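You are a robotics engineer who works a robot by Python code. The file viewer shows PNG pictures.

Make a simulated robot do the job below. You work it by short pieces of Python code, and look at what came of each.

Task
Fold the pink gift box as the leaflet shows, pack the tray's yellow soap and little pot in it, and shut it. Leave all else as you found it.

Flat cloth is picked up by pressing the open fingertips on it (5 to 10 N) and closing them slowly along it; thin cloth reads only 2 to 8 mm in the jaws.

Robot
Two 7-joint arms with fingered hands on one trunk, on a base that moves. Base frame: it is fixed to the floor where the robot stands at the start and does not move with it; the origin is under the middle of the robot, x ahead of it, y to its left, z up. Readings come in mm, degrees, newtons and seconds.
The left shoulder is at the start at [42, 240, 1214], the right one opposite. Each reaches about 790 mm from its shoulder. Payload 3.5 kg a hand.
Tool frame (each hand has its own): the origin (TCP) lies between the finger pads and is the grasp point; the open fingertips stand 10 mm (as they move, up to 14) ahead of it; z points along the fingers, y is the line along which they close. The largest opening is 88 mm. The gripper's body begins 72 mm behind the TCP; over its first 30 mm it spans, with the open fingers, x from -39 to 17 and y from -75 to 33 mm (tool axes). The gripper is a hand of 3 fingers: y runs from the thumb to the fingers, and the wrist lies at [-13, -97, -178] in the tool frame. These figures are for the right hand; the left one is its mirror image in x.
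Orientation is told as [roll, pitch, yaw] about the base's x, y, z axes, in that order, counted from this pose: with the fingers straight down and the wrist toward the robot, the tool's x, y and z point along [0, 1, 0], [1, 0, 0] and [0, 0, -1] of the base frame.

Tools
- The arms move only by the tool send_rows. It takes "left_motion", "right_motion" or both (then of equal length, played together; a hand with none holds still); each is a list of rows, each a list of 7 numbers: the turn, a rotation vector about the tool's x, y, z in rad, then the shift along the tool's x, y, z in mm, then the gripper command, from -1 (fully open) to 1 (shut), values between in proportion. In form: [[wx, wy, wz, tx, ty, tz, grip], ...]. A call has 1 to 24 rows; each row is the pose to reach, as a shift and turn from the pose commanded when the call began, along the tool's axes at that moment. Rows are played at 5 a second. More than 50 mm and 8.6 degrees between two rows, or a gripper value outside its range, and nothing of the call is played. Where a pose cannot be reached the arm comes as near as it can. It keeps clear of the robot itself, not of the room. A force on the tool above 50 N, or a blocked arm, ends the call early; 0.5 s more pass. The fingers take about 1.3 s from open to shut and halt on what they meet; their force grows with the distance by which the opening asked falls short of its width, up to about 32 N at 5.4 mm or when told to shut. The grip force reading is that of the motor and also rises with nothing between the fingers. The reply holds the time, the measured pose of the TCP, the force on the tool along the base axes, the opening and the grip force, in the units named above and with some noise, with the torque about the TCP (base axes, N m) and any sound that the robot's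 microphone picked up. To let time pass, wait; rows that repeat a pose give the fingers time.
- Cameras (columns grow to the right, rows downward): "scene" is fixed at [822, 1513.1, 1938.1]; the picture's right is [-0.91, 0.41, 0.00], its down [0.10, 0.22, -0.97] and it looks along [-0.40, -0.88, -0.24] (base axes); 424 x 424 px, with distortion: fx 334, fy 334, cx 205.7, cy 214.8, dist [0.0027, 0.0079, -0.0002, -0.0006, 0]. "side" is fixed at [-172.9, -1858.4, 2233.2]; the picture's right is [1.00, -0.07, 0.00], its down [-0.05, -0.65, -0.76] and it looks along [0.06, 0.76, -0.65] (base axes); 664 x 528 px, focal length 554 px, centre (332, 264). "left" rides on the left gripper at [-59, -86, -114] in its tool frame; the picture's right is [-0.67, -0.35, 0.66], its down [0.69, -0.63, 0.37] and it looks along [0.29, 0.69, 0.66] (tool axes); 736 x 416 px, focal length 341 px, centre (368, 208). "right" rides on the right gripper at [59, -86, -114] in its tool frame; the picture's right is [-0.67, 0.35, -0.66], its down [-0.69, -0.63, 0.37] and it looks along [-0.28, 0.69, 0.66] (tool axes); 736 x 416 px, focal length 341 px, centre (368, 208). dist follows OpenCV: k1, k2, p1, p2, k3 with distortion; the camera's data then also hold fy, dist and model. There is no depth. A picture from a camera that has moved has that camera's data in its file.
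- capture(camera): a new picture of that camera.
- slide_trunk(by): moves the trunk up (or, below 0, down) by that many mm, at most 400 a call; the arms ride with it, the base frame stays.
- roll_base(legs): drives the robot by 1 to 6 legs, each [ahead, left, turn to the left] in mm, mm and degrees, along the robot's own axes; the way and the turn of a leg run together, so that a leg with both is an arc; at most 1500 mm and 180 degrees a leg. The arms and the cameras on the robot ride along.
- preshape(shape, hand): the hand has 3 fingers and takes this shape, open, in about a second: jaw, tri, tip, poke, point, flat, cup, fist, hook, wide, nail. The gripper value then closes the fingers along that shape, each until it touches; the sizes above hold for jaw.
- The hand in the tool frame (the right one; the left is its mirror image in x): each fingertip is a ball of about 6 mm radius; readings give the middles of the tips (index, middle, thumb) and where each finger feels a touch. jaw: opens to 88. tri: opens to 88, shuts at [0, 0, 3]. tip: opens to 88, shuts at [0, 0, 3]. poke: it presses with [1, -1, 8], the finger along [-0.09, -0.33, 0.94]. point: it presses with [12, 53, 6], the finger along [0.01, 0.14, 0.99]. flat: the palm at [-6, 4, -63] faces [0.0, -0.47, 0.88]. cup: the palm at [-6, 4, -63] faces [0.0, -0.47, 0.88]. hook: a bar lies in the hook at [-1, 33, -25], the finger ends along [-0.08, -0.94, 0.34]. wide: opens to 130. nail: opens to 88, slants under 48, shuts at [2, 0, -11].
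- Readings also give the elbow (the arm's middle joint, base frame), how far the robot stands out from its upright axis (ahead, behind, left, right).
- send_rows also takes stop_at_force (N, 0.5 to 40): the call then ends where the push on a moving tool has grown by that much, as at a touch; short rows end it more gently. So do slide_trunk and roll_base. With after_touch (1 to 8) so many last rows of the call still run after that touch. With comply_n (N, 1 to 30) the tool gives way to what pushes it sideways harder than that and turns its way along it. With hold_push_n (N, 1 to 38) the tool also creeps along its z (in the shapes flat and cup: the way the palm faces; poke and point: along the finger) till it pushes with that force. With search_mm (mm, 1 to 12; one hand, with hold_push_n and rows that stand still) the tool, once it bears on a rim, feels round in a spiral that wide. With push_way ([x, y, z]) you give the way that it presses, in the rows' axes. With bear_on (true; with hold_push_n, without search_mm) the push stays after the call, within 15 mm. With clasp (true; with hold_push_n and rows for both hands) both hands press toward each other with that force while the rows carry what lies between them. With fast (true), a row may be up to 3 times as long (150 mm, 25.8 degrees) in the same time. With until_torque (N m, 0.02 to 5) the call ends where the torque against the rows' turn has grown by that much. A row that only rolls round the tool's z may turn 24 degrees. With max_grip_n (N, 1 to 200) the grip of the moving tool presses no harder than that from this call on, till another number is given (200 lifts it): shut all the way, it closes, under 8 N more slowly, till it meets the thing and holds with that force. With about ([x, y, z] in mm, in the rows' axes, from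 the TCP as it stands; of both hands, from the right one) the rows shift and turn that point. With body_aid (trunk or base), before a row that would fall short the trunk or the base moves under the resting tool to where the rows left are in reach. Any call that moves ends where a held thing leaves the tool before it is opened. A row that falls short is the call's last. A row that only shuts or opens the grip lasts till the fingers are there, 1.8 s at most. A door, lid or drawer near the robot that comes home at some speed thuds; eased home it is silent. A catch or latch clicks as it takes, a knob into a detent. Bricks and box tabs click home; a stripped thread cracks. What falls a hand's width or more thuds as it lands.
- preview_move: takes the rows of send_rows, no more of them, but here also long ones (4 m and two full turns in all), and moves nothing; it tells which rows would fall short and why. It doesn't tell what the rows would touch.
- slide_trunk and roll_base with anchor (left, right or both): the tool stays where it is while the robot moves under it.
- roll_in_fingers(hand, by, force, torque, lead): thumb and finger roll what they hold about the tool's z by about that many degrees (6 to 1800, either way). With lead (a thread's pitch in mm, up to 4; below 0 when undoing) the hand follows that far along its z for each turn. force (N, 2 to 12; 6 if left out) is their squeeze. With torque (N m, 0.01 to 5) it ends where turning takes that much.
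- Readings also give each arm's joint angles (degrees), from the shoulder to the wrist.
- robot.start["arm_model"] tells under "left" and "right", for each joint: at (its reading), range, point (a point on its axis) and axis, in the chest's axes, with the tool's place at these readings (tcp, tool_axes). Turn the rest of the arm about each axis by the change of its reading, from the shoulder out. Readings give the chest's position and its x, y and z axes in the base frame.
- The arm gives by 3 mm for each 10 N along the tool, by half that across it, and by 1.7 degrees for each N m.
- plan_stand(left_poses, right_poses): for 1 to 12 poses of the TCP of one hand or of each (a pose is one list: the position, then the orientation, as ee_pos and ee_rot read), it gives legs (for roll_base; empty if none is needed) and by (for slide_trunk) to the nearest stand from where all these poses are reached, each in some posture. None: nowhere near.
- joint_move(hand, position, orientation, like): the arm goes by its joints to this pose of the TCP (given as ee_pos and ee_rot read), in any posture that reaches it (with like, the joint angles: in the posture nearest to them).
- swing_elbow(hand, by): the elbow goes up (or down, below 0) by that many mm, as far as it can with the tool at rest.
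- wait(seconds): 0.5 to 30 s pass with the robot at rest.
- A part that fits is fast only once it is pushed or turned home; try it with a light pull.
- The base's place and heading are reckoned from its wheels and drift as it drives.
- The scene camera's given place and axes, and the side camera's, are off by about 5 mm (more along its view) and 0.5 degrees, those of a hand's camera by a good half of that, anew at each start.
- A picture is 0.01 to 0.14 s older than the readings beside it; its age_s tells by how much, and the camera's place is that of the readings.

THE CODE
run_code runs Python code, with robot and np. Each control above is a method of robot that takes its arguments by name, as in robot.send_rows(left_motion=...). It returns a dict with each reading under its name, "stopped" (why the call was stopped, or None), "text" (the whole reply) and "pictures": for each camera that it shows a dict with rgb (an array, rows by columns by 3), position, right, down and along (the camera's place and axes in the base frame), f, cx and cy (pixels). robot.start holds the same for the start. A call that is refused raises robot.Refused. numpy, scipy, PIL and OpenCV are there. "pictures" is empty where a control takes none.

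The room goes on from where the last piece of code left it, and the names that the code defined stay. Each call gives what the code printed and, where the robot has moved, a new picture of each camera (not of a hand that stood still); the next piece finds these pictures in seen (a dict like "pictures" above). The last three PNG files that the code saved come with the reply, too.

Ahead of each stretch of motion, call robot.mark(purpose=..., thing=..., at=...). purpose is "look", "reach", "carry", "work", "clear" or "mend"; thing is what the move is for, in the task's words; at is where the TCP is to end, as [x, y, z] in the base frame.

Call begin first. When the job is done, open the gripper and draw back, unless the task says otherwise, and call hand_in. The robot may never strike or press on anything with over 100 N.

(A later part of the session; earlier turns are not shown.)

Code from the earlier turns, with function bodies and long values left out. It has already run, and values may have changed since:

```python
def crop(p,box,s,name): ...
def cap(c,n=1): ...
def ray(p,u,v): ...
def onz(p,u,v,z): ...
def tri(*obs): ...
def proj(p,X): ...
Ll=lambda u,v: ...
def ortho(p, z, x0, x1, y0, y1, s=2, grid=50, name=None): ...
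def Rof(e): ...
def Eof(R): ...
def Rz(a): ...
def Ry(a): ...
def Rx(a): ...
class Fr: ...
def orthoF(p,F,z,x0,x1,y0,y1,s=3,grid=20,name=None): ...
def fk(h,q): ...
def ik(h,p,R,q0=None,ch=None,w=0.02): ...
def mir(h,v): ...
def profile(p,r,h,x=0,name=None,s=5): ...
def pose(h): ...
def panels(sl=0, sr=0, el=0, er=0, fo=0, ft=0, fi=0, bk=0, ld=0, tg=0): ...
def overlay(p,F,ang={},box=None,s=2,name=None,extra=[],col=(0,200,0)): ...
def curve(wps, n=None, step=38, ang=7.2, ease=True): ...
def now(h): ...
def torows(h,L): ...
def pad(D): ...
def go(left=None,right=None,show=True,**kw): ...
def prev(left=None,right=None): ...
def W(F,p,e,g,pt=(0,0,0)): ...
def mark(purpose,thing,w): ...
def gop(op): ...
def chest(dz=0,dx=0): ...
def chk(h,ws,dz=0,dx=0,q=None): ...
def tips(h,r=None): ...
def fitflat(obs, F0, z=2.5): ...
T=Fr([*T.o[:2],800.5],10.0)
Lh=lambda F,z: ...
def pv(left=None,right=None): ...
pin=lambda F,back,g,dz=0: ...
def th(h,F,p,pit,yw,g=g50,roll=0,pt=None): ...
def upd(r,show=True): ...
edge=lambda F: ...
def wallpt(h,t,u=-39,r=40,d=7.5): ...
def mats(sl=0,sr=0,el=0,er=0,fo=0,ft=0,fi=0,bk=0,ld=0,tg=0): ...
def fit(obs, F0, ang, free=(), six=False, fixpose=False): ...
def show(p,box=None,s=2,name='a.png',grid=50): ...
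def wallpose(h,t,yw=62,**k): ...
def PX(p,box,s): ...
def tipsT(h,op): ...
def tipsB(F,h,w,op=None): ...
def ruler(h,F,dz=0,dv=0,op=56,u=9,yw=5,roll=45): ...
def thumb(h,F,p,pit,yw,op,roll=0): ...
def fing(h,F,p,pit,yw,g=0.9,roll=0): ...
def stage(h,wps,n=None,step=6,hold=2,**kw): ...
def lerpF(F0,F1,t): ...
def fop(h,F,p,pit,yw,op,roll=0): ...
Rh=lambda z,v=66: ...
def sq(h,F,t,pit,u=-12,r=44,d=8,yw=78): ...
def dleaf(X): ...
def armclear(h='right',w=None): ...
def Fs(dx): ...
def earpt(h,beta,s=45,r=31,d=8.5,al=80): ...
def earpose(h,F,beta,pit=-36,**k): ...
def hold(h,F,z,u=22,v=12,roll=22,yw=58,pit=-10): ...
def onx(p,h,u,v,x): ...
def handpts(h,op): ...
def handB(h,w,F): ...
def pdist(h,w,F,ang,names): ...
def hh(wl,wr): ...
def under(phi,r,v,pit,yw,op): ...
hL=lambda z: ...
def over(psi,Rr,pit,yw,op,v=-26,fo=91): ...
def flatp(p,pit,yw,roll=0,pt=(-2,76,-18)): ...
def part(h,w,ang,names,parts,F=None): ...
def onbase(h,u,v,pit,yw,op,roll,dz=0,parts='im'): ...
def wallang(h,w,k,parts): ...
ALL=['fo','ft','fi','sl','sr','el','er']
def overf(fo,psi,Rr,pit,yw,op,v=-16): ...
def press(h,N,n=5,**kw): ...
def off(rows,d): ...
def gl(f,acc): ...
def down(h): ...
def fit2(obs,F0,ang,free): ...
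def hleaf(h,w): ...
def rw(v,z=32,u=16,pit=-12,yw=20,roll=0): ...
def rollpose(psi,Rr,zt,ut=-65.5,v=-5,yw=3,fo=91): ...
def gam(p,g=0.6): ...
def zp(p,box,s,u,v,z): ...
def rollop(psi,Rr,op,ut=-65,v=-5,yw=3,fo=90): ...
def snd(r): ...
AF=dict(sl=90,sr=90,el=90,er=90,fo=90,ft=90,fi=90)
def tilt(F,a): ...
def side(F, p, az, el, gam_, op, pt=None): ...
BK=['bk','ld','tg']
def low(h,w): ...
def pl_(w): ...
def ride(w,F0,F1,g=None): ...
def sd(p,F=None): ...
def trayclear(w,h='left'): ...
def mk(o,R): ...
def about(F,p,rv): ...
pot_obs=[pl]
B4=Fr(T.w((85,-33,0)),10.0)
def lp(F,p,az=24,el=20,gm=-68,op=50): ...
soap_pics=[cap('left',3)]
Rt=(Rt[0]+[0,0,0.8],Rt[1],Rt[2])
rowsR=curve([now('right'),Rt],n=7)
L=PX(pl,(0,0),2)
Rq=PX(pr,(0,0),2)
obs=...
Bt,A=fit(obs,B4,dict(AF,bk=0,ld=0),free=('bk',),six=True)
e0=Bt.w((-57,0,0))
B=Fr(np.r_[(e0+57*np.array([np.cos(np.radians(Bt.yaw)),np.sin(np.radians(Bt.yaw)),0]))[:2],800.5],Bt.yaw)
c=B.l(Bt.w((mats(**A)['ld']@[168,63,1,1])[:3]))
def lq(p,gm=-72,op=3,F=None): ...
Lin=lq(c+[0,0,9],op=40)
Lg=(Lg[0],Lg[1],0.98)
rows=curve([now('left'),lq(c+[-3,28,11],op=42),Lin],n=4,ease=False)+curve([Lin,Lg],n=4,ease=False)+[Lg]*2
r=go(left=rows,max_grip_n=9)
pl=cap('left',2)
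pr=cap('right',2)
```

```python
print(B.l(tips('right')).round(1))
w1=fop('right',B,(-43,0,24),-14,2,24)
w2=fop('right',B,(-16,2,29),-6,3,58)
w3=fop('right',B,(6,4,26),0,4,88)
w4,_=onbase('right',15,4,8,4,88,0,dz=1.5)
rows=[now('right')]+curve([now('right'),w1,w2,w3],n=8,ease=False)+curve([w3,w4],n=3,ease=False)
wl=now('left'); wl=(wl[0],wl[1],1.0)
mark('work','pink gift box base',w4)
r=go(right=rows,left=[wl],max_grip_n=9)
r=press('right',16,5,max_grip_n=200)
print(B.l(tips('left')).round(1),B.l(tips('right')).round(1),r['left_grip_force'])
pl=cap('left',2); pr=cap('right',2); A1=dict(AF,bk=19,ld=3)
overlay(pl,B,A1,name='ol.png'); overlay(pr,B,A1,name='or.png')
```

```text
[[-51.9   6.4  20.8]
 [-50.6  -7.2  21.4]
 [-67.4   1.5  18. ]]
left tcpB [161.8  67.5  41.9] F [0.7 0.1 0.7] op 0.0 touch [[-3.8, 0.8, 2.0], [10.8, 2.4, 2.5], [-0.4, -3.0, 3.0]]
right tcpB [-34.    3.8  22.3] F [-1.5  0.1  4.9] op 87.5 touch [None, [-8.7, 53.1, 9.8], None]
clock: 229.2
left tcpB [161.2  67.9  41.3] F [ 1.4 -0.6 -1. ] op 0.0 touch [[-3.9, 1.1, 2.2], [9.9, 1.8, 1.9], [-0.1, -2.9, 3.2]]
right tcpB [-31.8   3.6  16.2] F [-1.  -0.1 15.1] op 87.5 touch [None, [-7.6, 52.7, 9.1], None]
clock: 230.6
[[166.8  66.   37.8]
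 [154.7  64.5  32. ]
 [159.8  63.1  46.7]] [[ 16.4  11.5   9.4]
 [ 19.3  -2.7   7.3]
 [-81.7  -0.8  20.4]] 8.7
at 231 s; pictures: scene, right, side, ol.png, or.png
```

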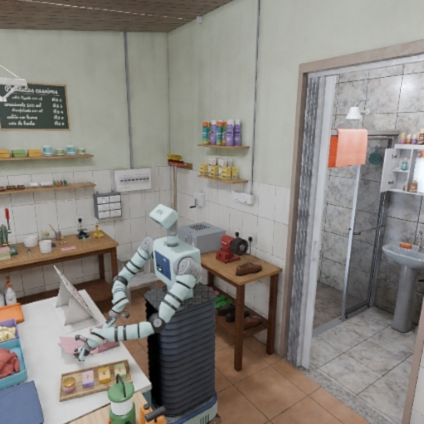

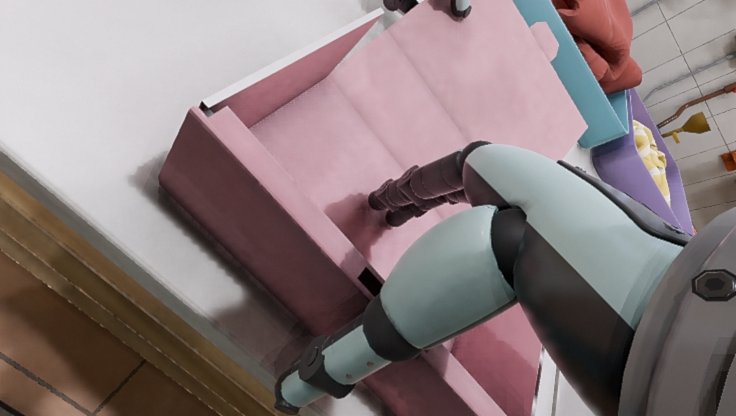

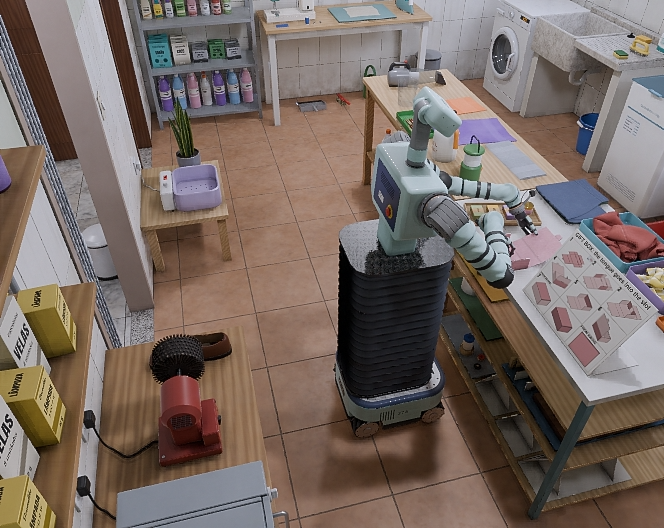

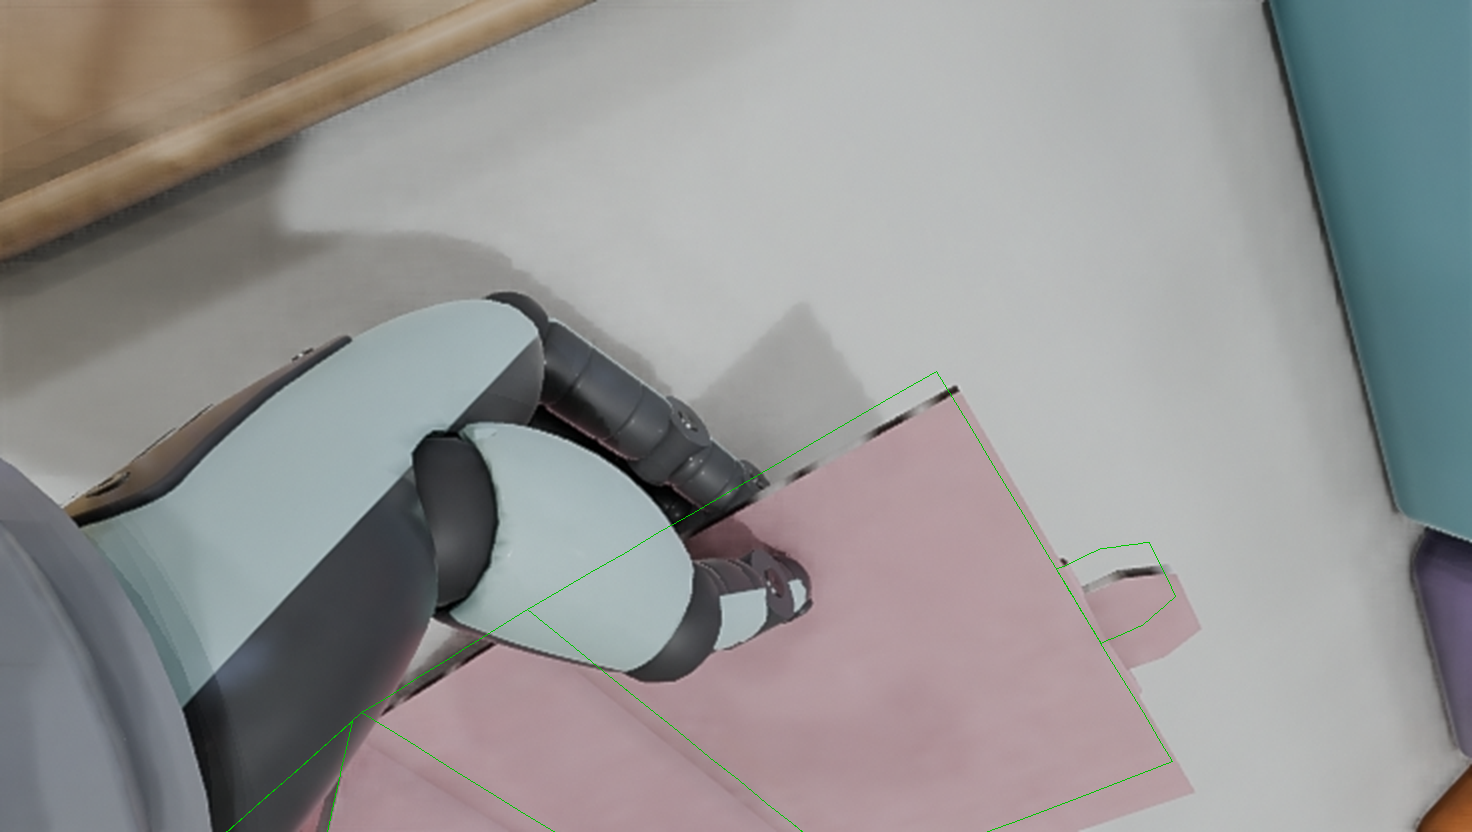

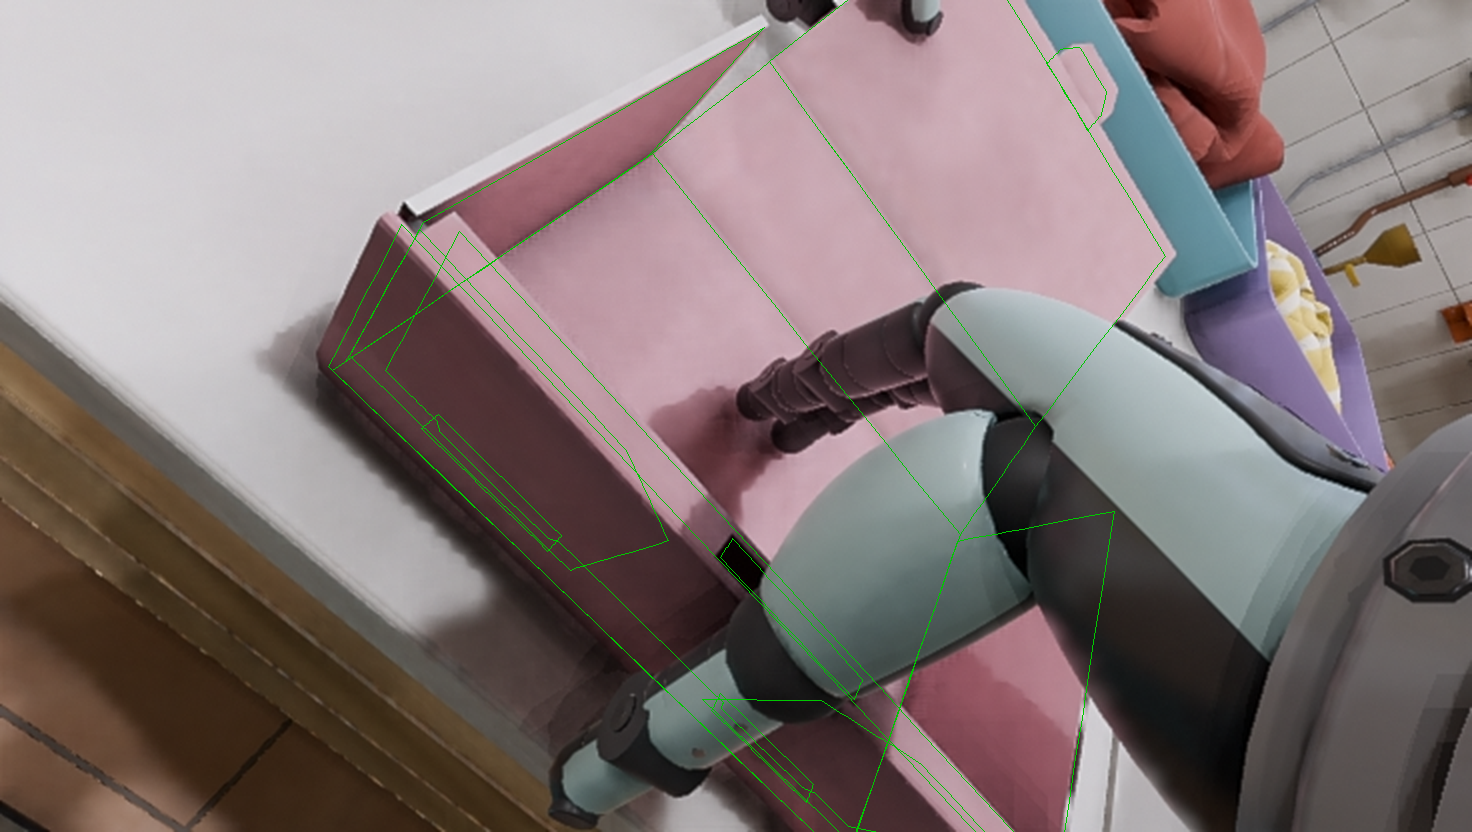

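```python
L=PX(pl,(0,0),2); Rq=PX(pr,(0,0),2)
obs=[L(960,392,'ld',(220,81.5,2)),L(1175,575,'tg',(241,11,2)),L(1200,628,'tg',(241,-11,2)),L(1194,790,'ld',(220,-81.5,2)),
Rq(384,214,'fo',(-111,82.5,0)),Rq(318,355,'fo',(-55,82.5,0)),Rq(762,15,'sl',(53,135,0)),Rq(1175,253,'ld',(220,-81.5,2)),Rq(1088,44,'tg',(241,11,2)),Rq(1117,90,'tg',(241,-11,2)),Rq(660,152,'sl',(53,81.5,2))]
B,A=fit(obs,B,dict(AF,bk=17,ld=6),free=('bk','ld'))
tp=B.l(tips('left')); pin=(tp[2]+0.5*(tp[0]+tp[1]))/2
q=(np.linalg.inv(mats(**A)['ld'])@np.r_[pin,1])[:3]; print('pinch on lid',q, B.l(tips('right')).round(1))
ptl=now('left')[1].T@(B.w(pin)-now('left')[0]); print(ptl)
def lidpose(bk,ld,az,el,gm):
    p=(mats(bk=bk,ld=ld)['ld']@np.r_[q,1])[:3]; w=side(B,p,az,el,gm,0,pt=ptl); return (w[0],w[1],1.0),dict(AF,bk=bk,ld=ld)
WL=[lidpose(*a) for a in [(40,17,16,20,-42),(66,27,11,26,-10),(90,35,6,31,20)]]
for w,an in WL:
    nrm=B.R@mats(**an)['ld'][:3,2]
    print(B.l(w[0]).round(),'mismatch',round(np.degrees(np.arccos(-nrm@w[1][:,1]))),pdist('left',w,B,an,['sl','bk']),part('left',w,an,['ld'],'pc'),pdist('right',now('right'),B,an,BK),hh(w,now('right')))
rows=curve([now('left')]+[w for w,_ in WL]); print(len(rows),pv(left=rows))
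```

```text
T [ 84.3 -35.4   0. ] yaw 7.7 roll,pitch [ 0. -0.] {'sl': 90.0, 'sr': 90.0, 'el': 90.0, 'er': 90.0, 'fo': 90.0, 'ft': 90.0, 'fi': 90.0, 'bk': 27.3, 'ld': -6.6} res [1.  2.8 2.5 2.6 2.  0.6 1.  3.4 3.  2.3 3.1]
pinch on lid [166.6  65.   -4.6] [[ 15.8  10.2   9.4]
 [ 18.9  -4.    7.3]
 [-82.2  -3.7  20.4]]
[ 1.9 -0.9  3.2]
[134.  68.  82.] mismatch 27 (40.1, 'bk', 'm0.0', [112.0, 69.0]) (45.3, 'ld', 'p0.0', [176.0, 82.0]) (29.4, 'bk', 'm0.8', [56.0, -3.0]) (113.2, 't1.0', 'i2.2')
[ 82.  67. 110.] mismatch 19 (40.5, 'bk', 'm0.0', [112.0, 70.0]) (41.3, 'ld', 'p0.2', [201.0, 82.0]) (29.3, 'bk', 'm1.0', [59.0, -3.0]) (78.6, 't0.8', 'i3.0')
[ 29.  67. 108.] mismatch 18 (40.1, 'bk', 'm0.0', [112.0, 68.0]) (45.4, 'ld', 'p0.4', [205.0, 82.0]) (18.0, 'ld', 'm3.0', [161.0, -6.0]) (45.5, 't0.0', 'i3.0')
15 15 rows: every row is in reach
at 231 s; pictures: scene, side
```

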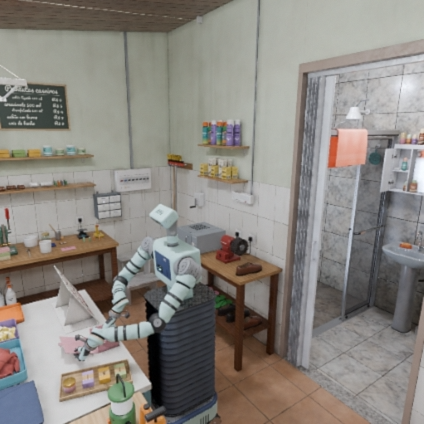

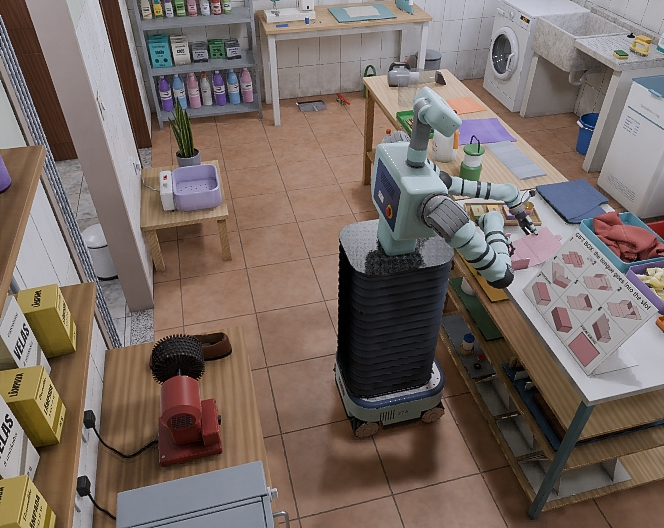

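```python
q=np.array([56+np.hypot(pin[0]-56,pin[2]-1),pin[1],1.])
WL=[lidpose(*a) for a in [(40,12,16,20,-40),(66,25,11,26,-9),(90,37,6,31,22)]]
rows=curve([now('left')]+[w for w,_ in WL])
mark('work','pink gift box back wall and lid',WL[-1][0])
r=go(left=rows)
print(B.l(tips('left')).round(1),B.l(tips('right')).round(1),r['left_grip_force'])
pl=cap('left',2); pr=cap('right',2); A1=WL[-1][1]
overlay(pl,B,A1,name='ol.png'); overlay(pr,B,A1,name='or.png')
```

```text
left tcpB [ 24.1  65.8 105.1] F [ 3.3 -2.9  2.8] op 0.0 touch [[-4.2, 0.2, 3.7], [10.0, 2.1, 5.1], [-0.9, -2.2, 2.5]]
right tcpB [-32.    3.2  16.7] F [ 0.6  0.6 15.3] op 87.5 touch [None, [-8.0, 52.2, 8.8], None]
clock: 234.2
[[ 25.3  61.7 107. ]
 [ 33.5  66.3  98.7]
 [ 17.8  64.  101.5]] [[ 16.1  11.9  10. ]
 [ 18.1  -1.3   7.7]
 [-81.8  -2.1  20.9]] 8.8
at 234 s; pictures: scene, left, side, ol.png, or.png
```

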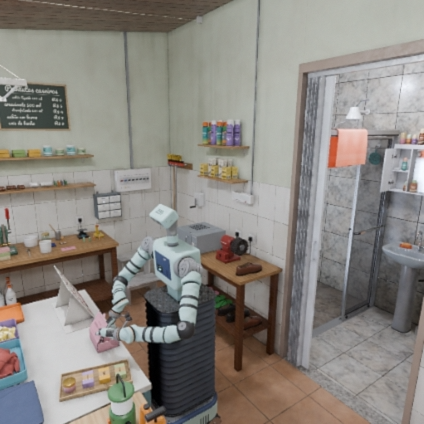

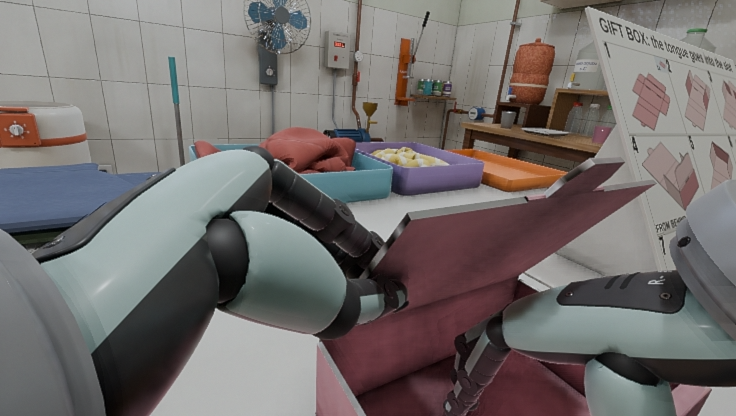

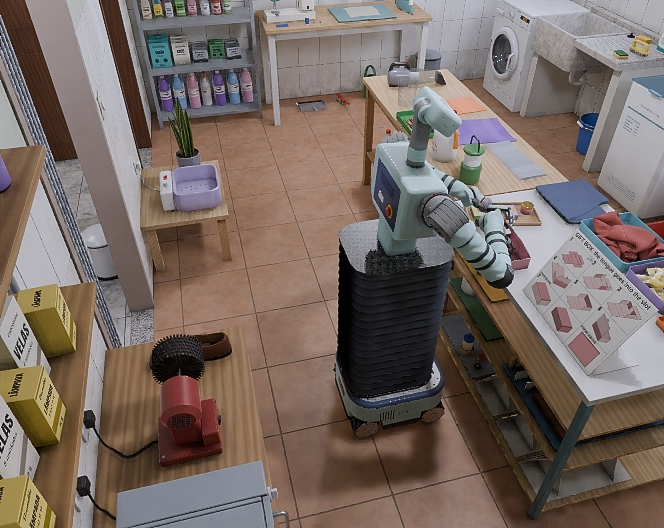

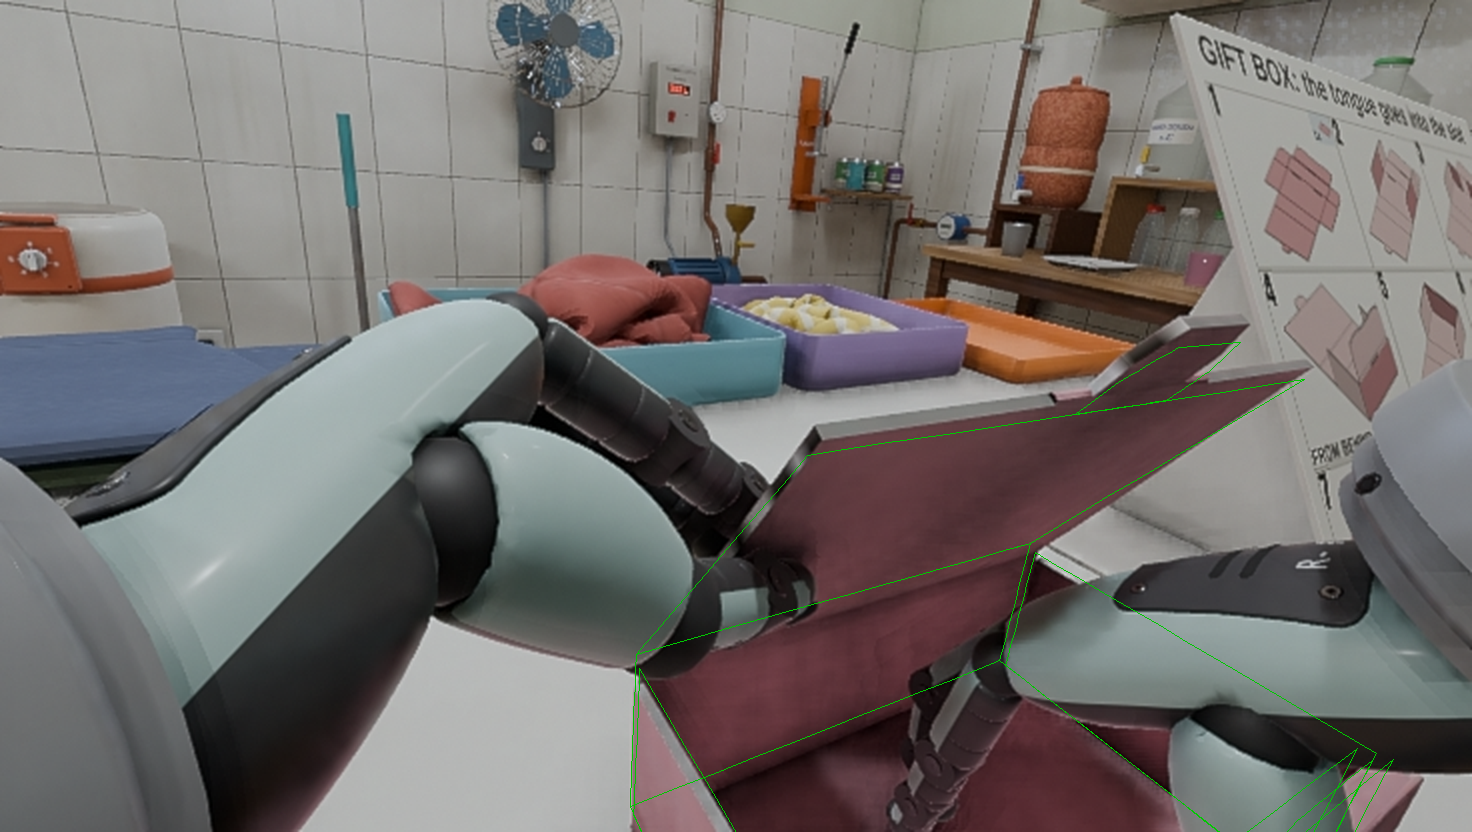

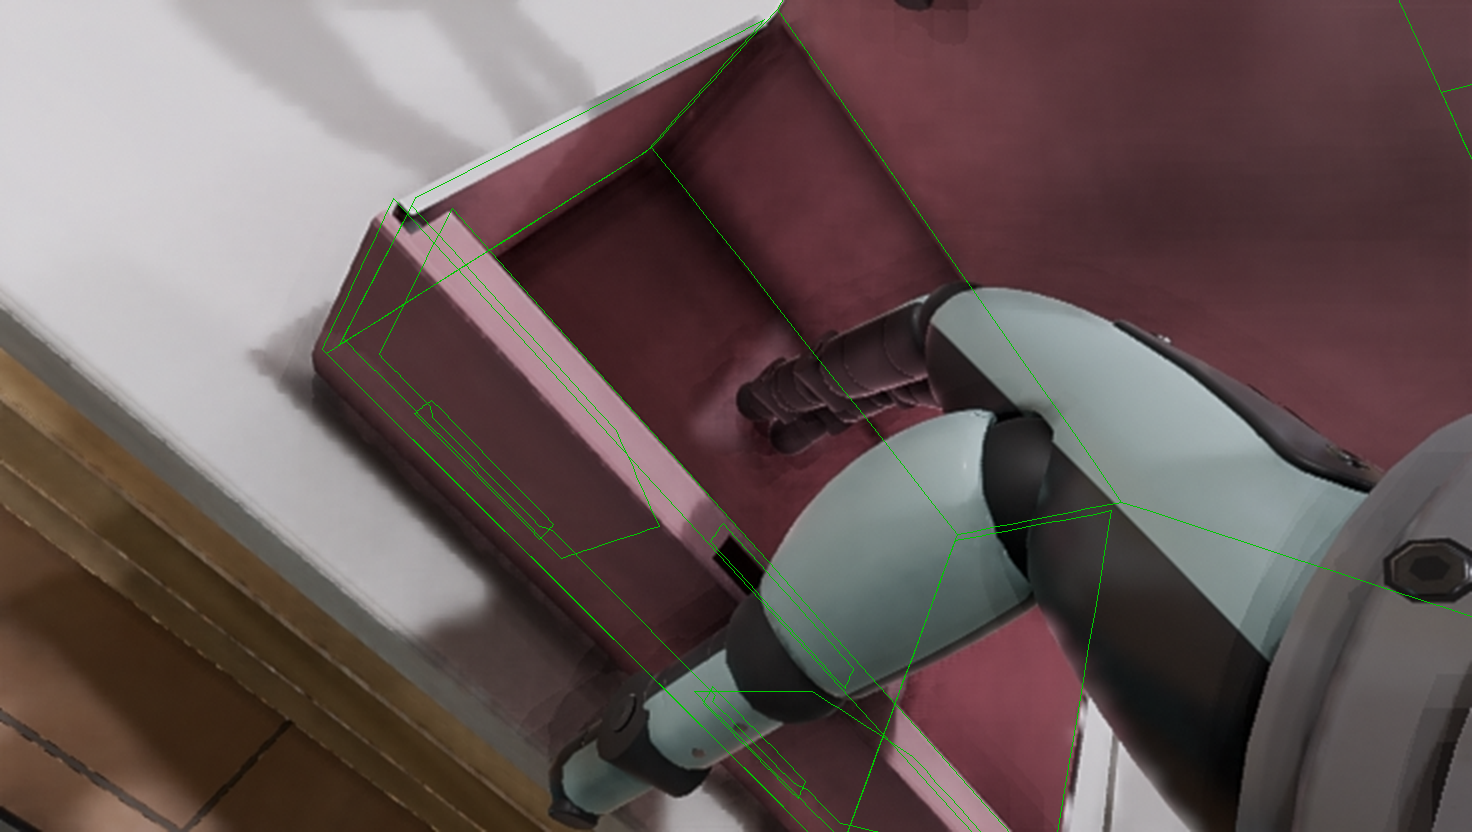

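```python
orthoF(soap_pics[0],T,830,60,380,100,330,s=3,grid=20,name='a.png')
ps=cap('side',4); pc=cap('scene',4)
crop(ps,(450,185,560,245),10,'b.png'); crop(pc,(50,355,140,410),12,'c.png')
```

```text
at 234 s; pictures: a.png, b.png, c.png
```

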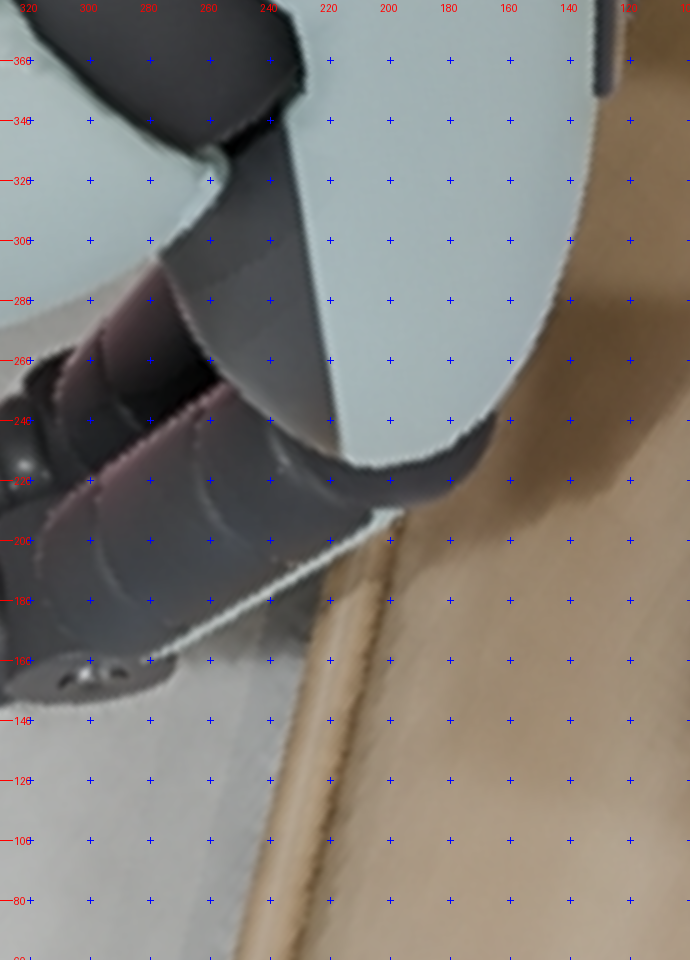

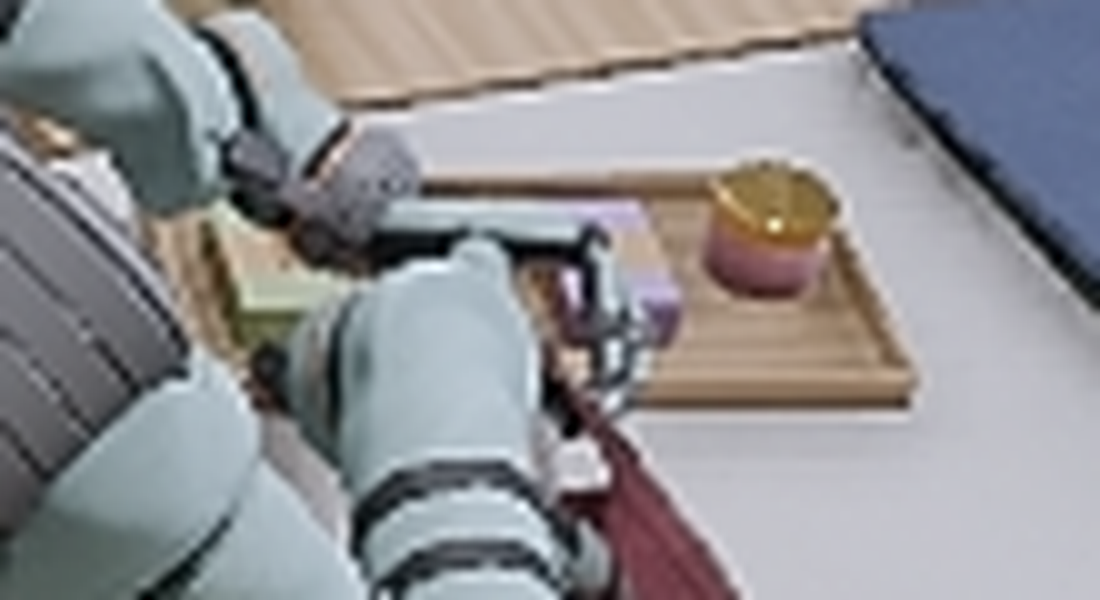

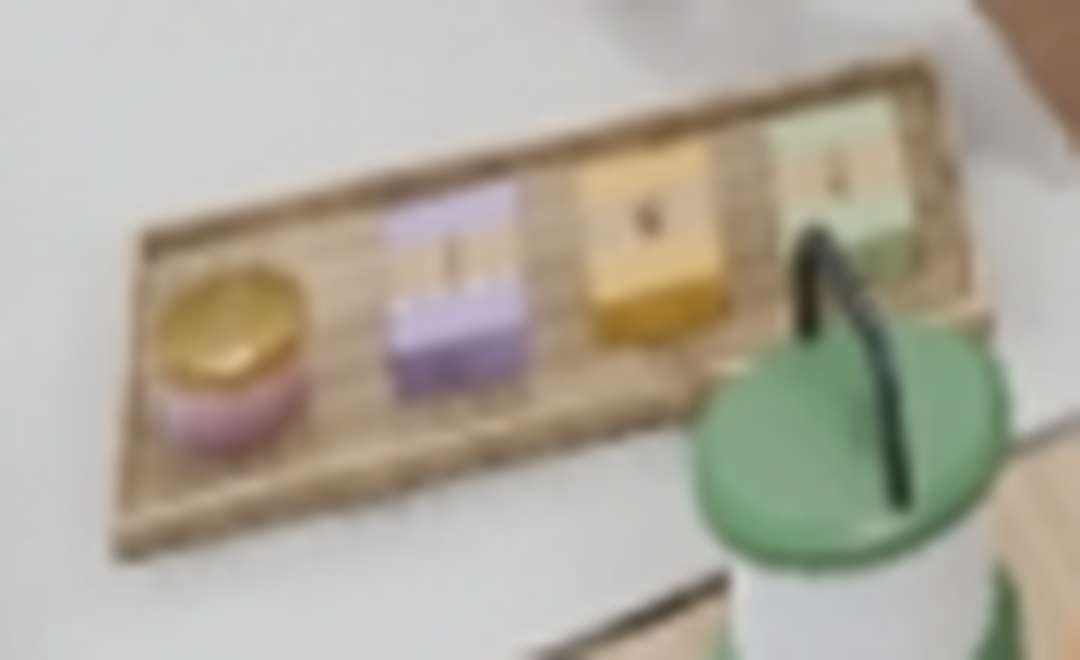

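```python
orthoF(soap_pics[0],T,29,60,380,100,330,s=3,grid=20,name='a.png')
orthoF(pc,T,29,40,380,100,370,s=3,grid=20,name='b.png')
p=soap_pics[0]
for a,z in [((915,160),20),((905,178),0),((335,195),29),((548,120),29),((355,208),5),((543,145),5),((215,232),29),((243,247),5),((140,122),29),((0,157),29)]: print(a,z,T.l(onz(p,a[0]/2,a[1]/2,800.5+z)).round(1))
print(T.l(p['position']))
p=pot_obs[0]; crop(p,(0,115,160,240),7,'c.png'); print(T.l(p['position']))
```

```text
(915, 160) 20 [337.6 121.9  20. ]
(905, 178) 0 [344.4 115.    0. ]
(335, 195) 29 [208.  193.2  29. ]
(548, 120) 29 [254.8 182.3  29. ]
(355, 208) 5 [207.4 193.2   5. ]
(543, 145) 5 [254.3 181.2   5. ]
(215, 232) 29 [185.1 199.4  29. ]
(243, 247) 5 [181.9 199.3   5. ]
(140, 122) 29 [188.9 221.7  29. ]
(0, 157) 29 [166.3 228.2  29. ]
[223.9 160.2 198.8]
[132.   48.3 108.5]
at 234 s; pictures: a.png, b.png, c.png
```

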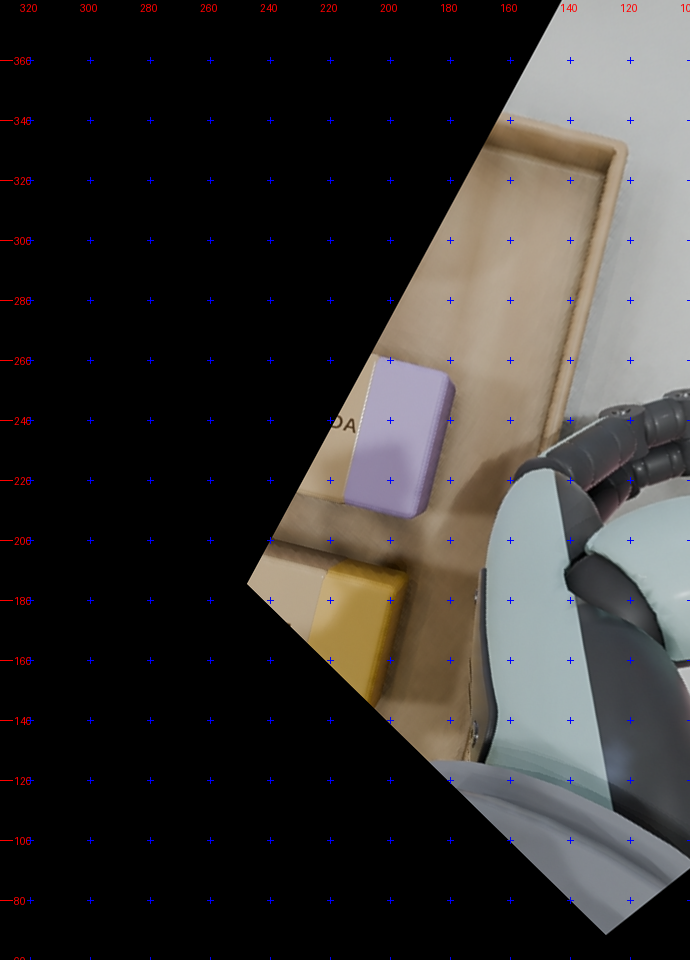

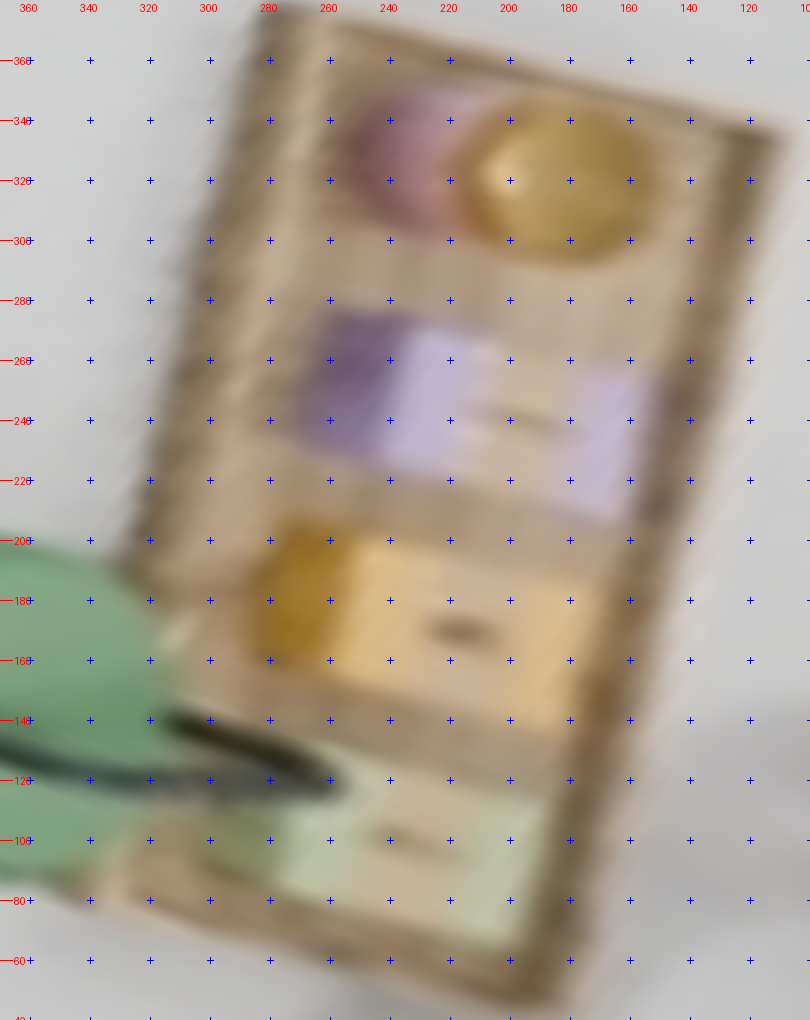

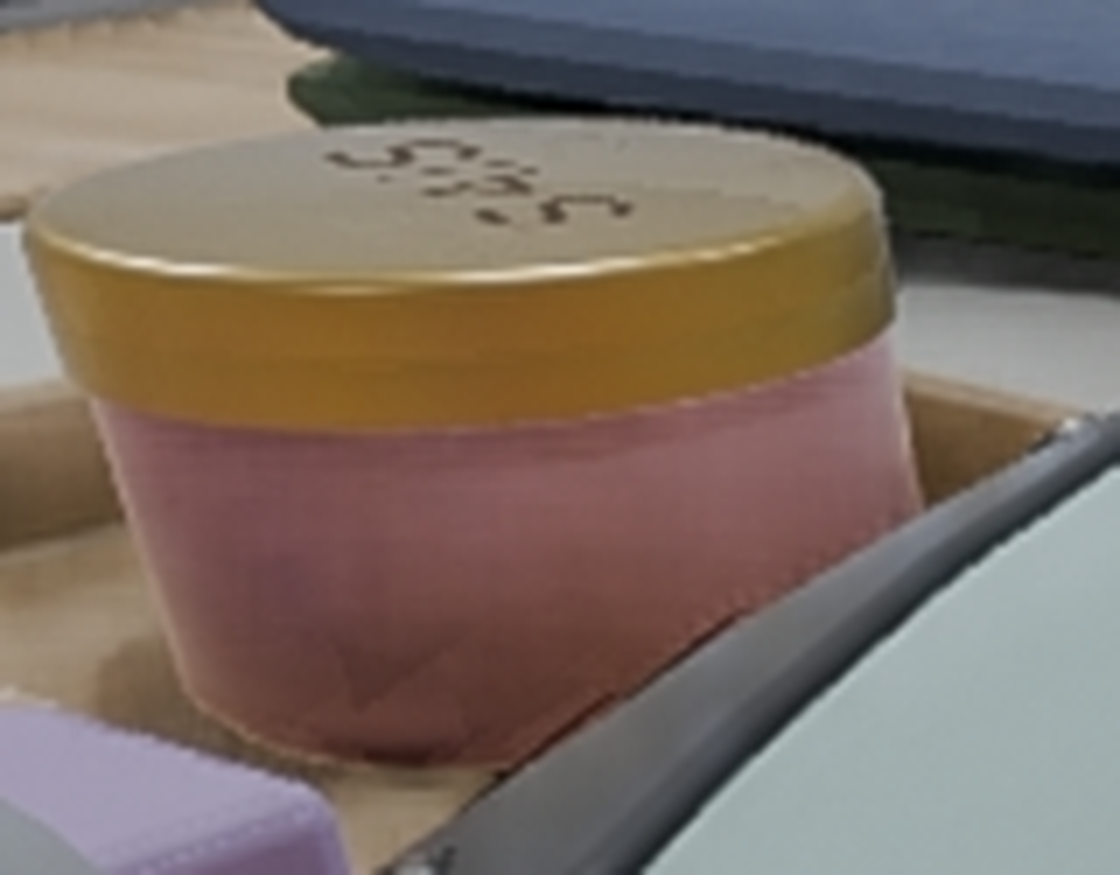

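```python
S=Fr(T.w((170.5,240,0)),T.yaw-14)   # soap frame: x across its width
wa,ana=lidpose(72,29,4,36,8); wb,anb=lidpose(54,21,2,42,-10)
pb=B.l(wb[0])
wc=side(B,pb+[2,14,6],2,48,-10,34,pt=(0,0,0)); wd=side(B,pb+[2,60,16],0,60,-4,56,pt=(0,0,0))
Spre=W(S,(-4,0,80),(0,-8,0),gop(57))
rowsL=curve([now('left'),wa,wb],n=6,ease=False)+[(wb[0],wb[1],gop(14))]+curve([(wb[0],wb[1],gop(14)),wc,wd,Spre],step=30)
print(len(rowsL),[pdist('left',w,B,anb,BK+['sl'])[0] for w in rowsL[6:]],pv(left=rowsL))
Rsb=W(B,(-105,-150,112),(0,-8,12),gop(80))
rowsR=curve([now('right'),W(B,(-34,0,62),(0,4,4),-1),W(B,(-62,-30,98),(0,-2,6),-1),Rsb],step=30)
print(len(rowsR),[pdist('right',w,B,anb,ALL+BK)[0] for w in rowsR],min(hleaf('right',w)[0] for w in rowsR),armclear('right',Rsb)[0])
rowsR2=[now('right')]*8+rowsR
print(pv(right=rowsR))
```

```text
17 [4.7, 8.9, 15.2, 27.6, 47.5, 66.9, 88.7, 112.6, 138.1, 162.9, 174.6] 17 rows: every row is in reach
9 [9.7, 21.7, 41.9, 48.4, 46.9, 46.5, 51.1, 63.6, 73.1] 93 [385, 337, 297, 246]
9 rows: every row is in reach
at 234 s; pictures: scene, side
```

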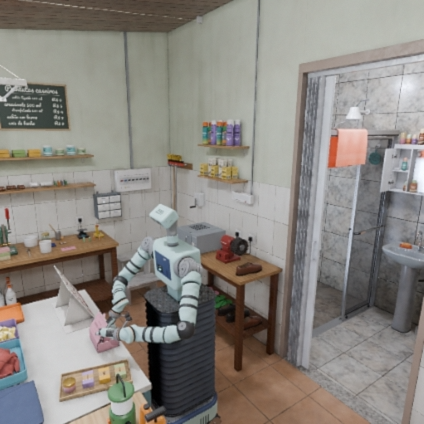

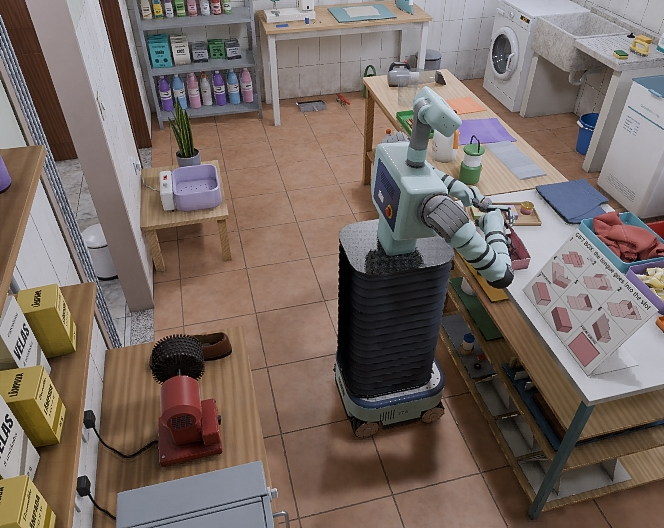

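```python
mark('clear','pink gift box lid',wd)
r=go(left=rowsL[:10],max_grip_n=9,show=False)
mark('reach','yellow soap',Spre)
r=go(left=rowsL[10:],right=off(rowsR,(0,0,4)),max_grip_n=200)
pl=cap('left',3); pr=cap('right',2)
overlay(pr,B,anb,name='or.png')
orthoF(pl,T,29,100,360,140,330,s=4,grid=10,name='a.png')
```

```text
left tcpB [ 70.  277.8  80. ] F [0.3 1.  0.1] op 55.5 touch None
right tcpB [-104.2 -152.   110.7] F [-0.4 -0.1  0.4] op 78.5 touch None
clock: 241.2
at 241 s; pictures: scene, right, left, side, or.png, a.png
```

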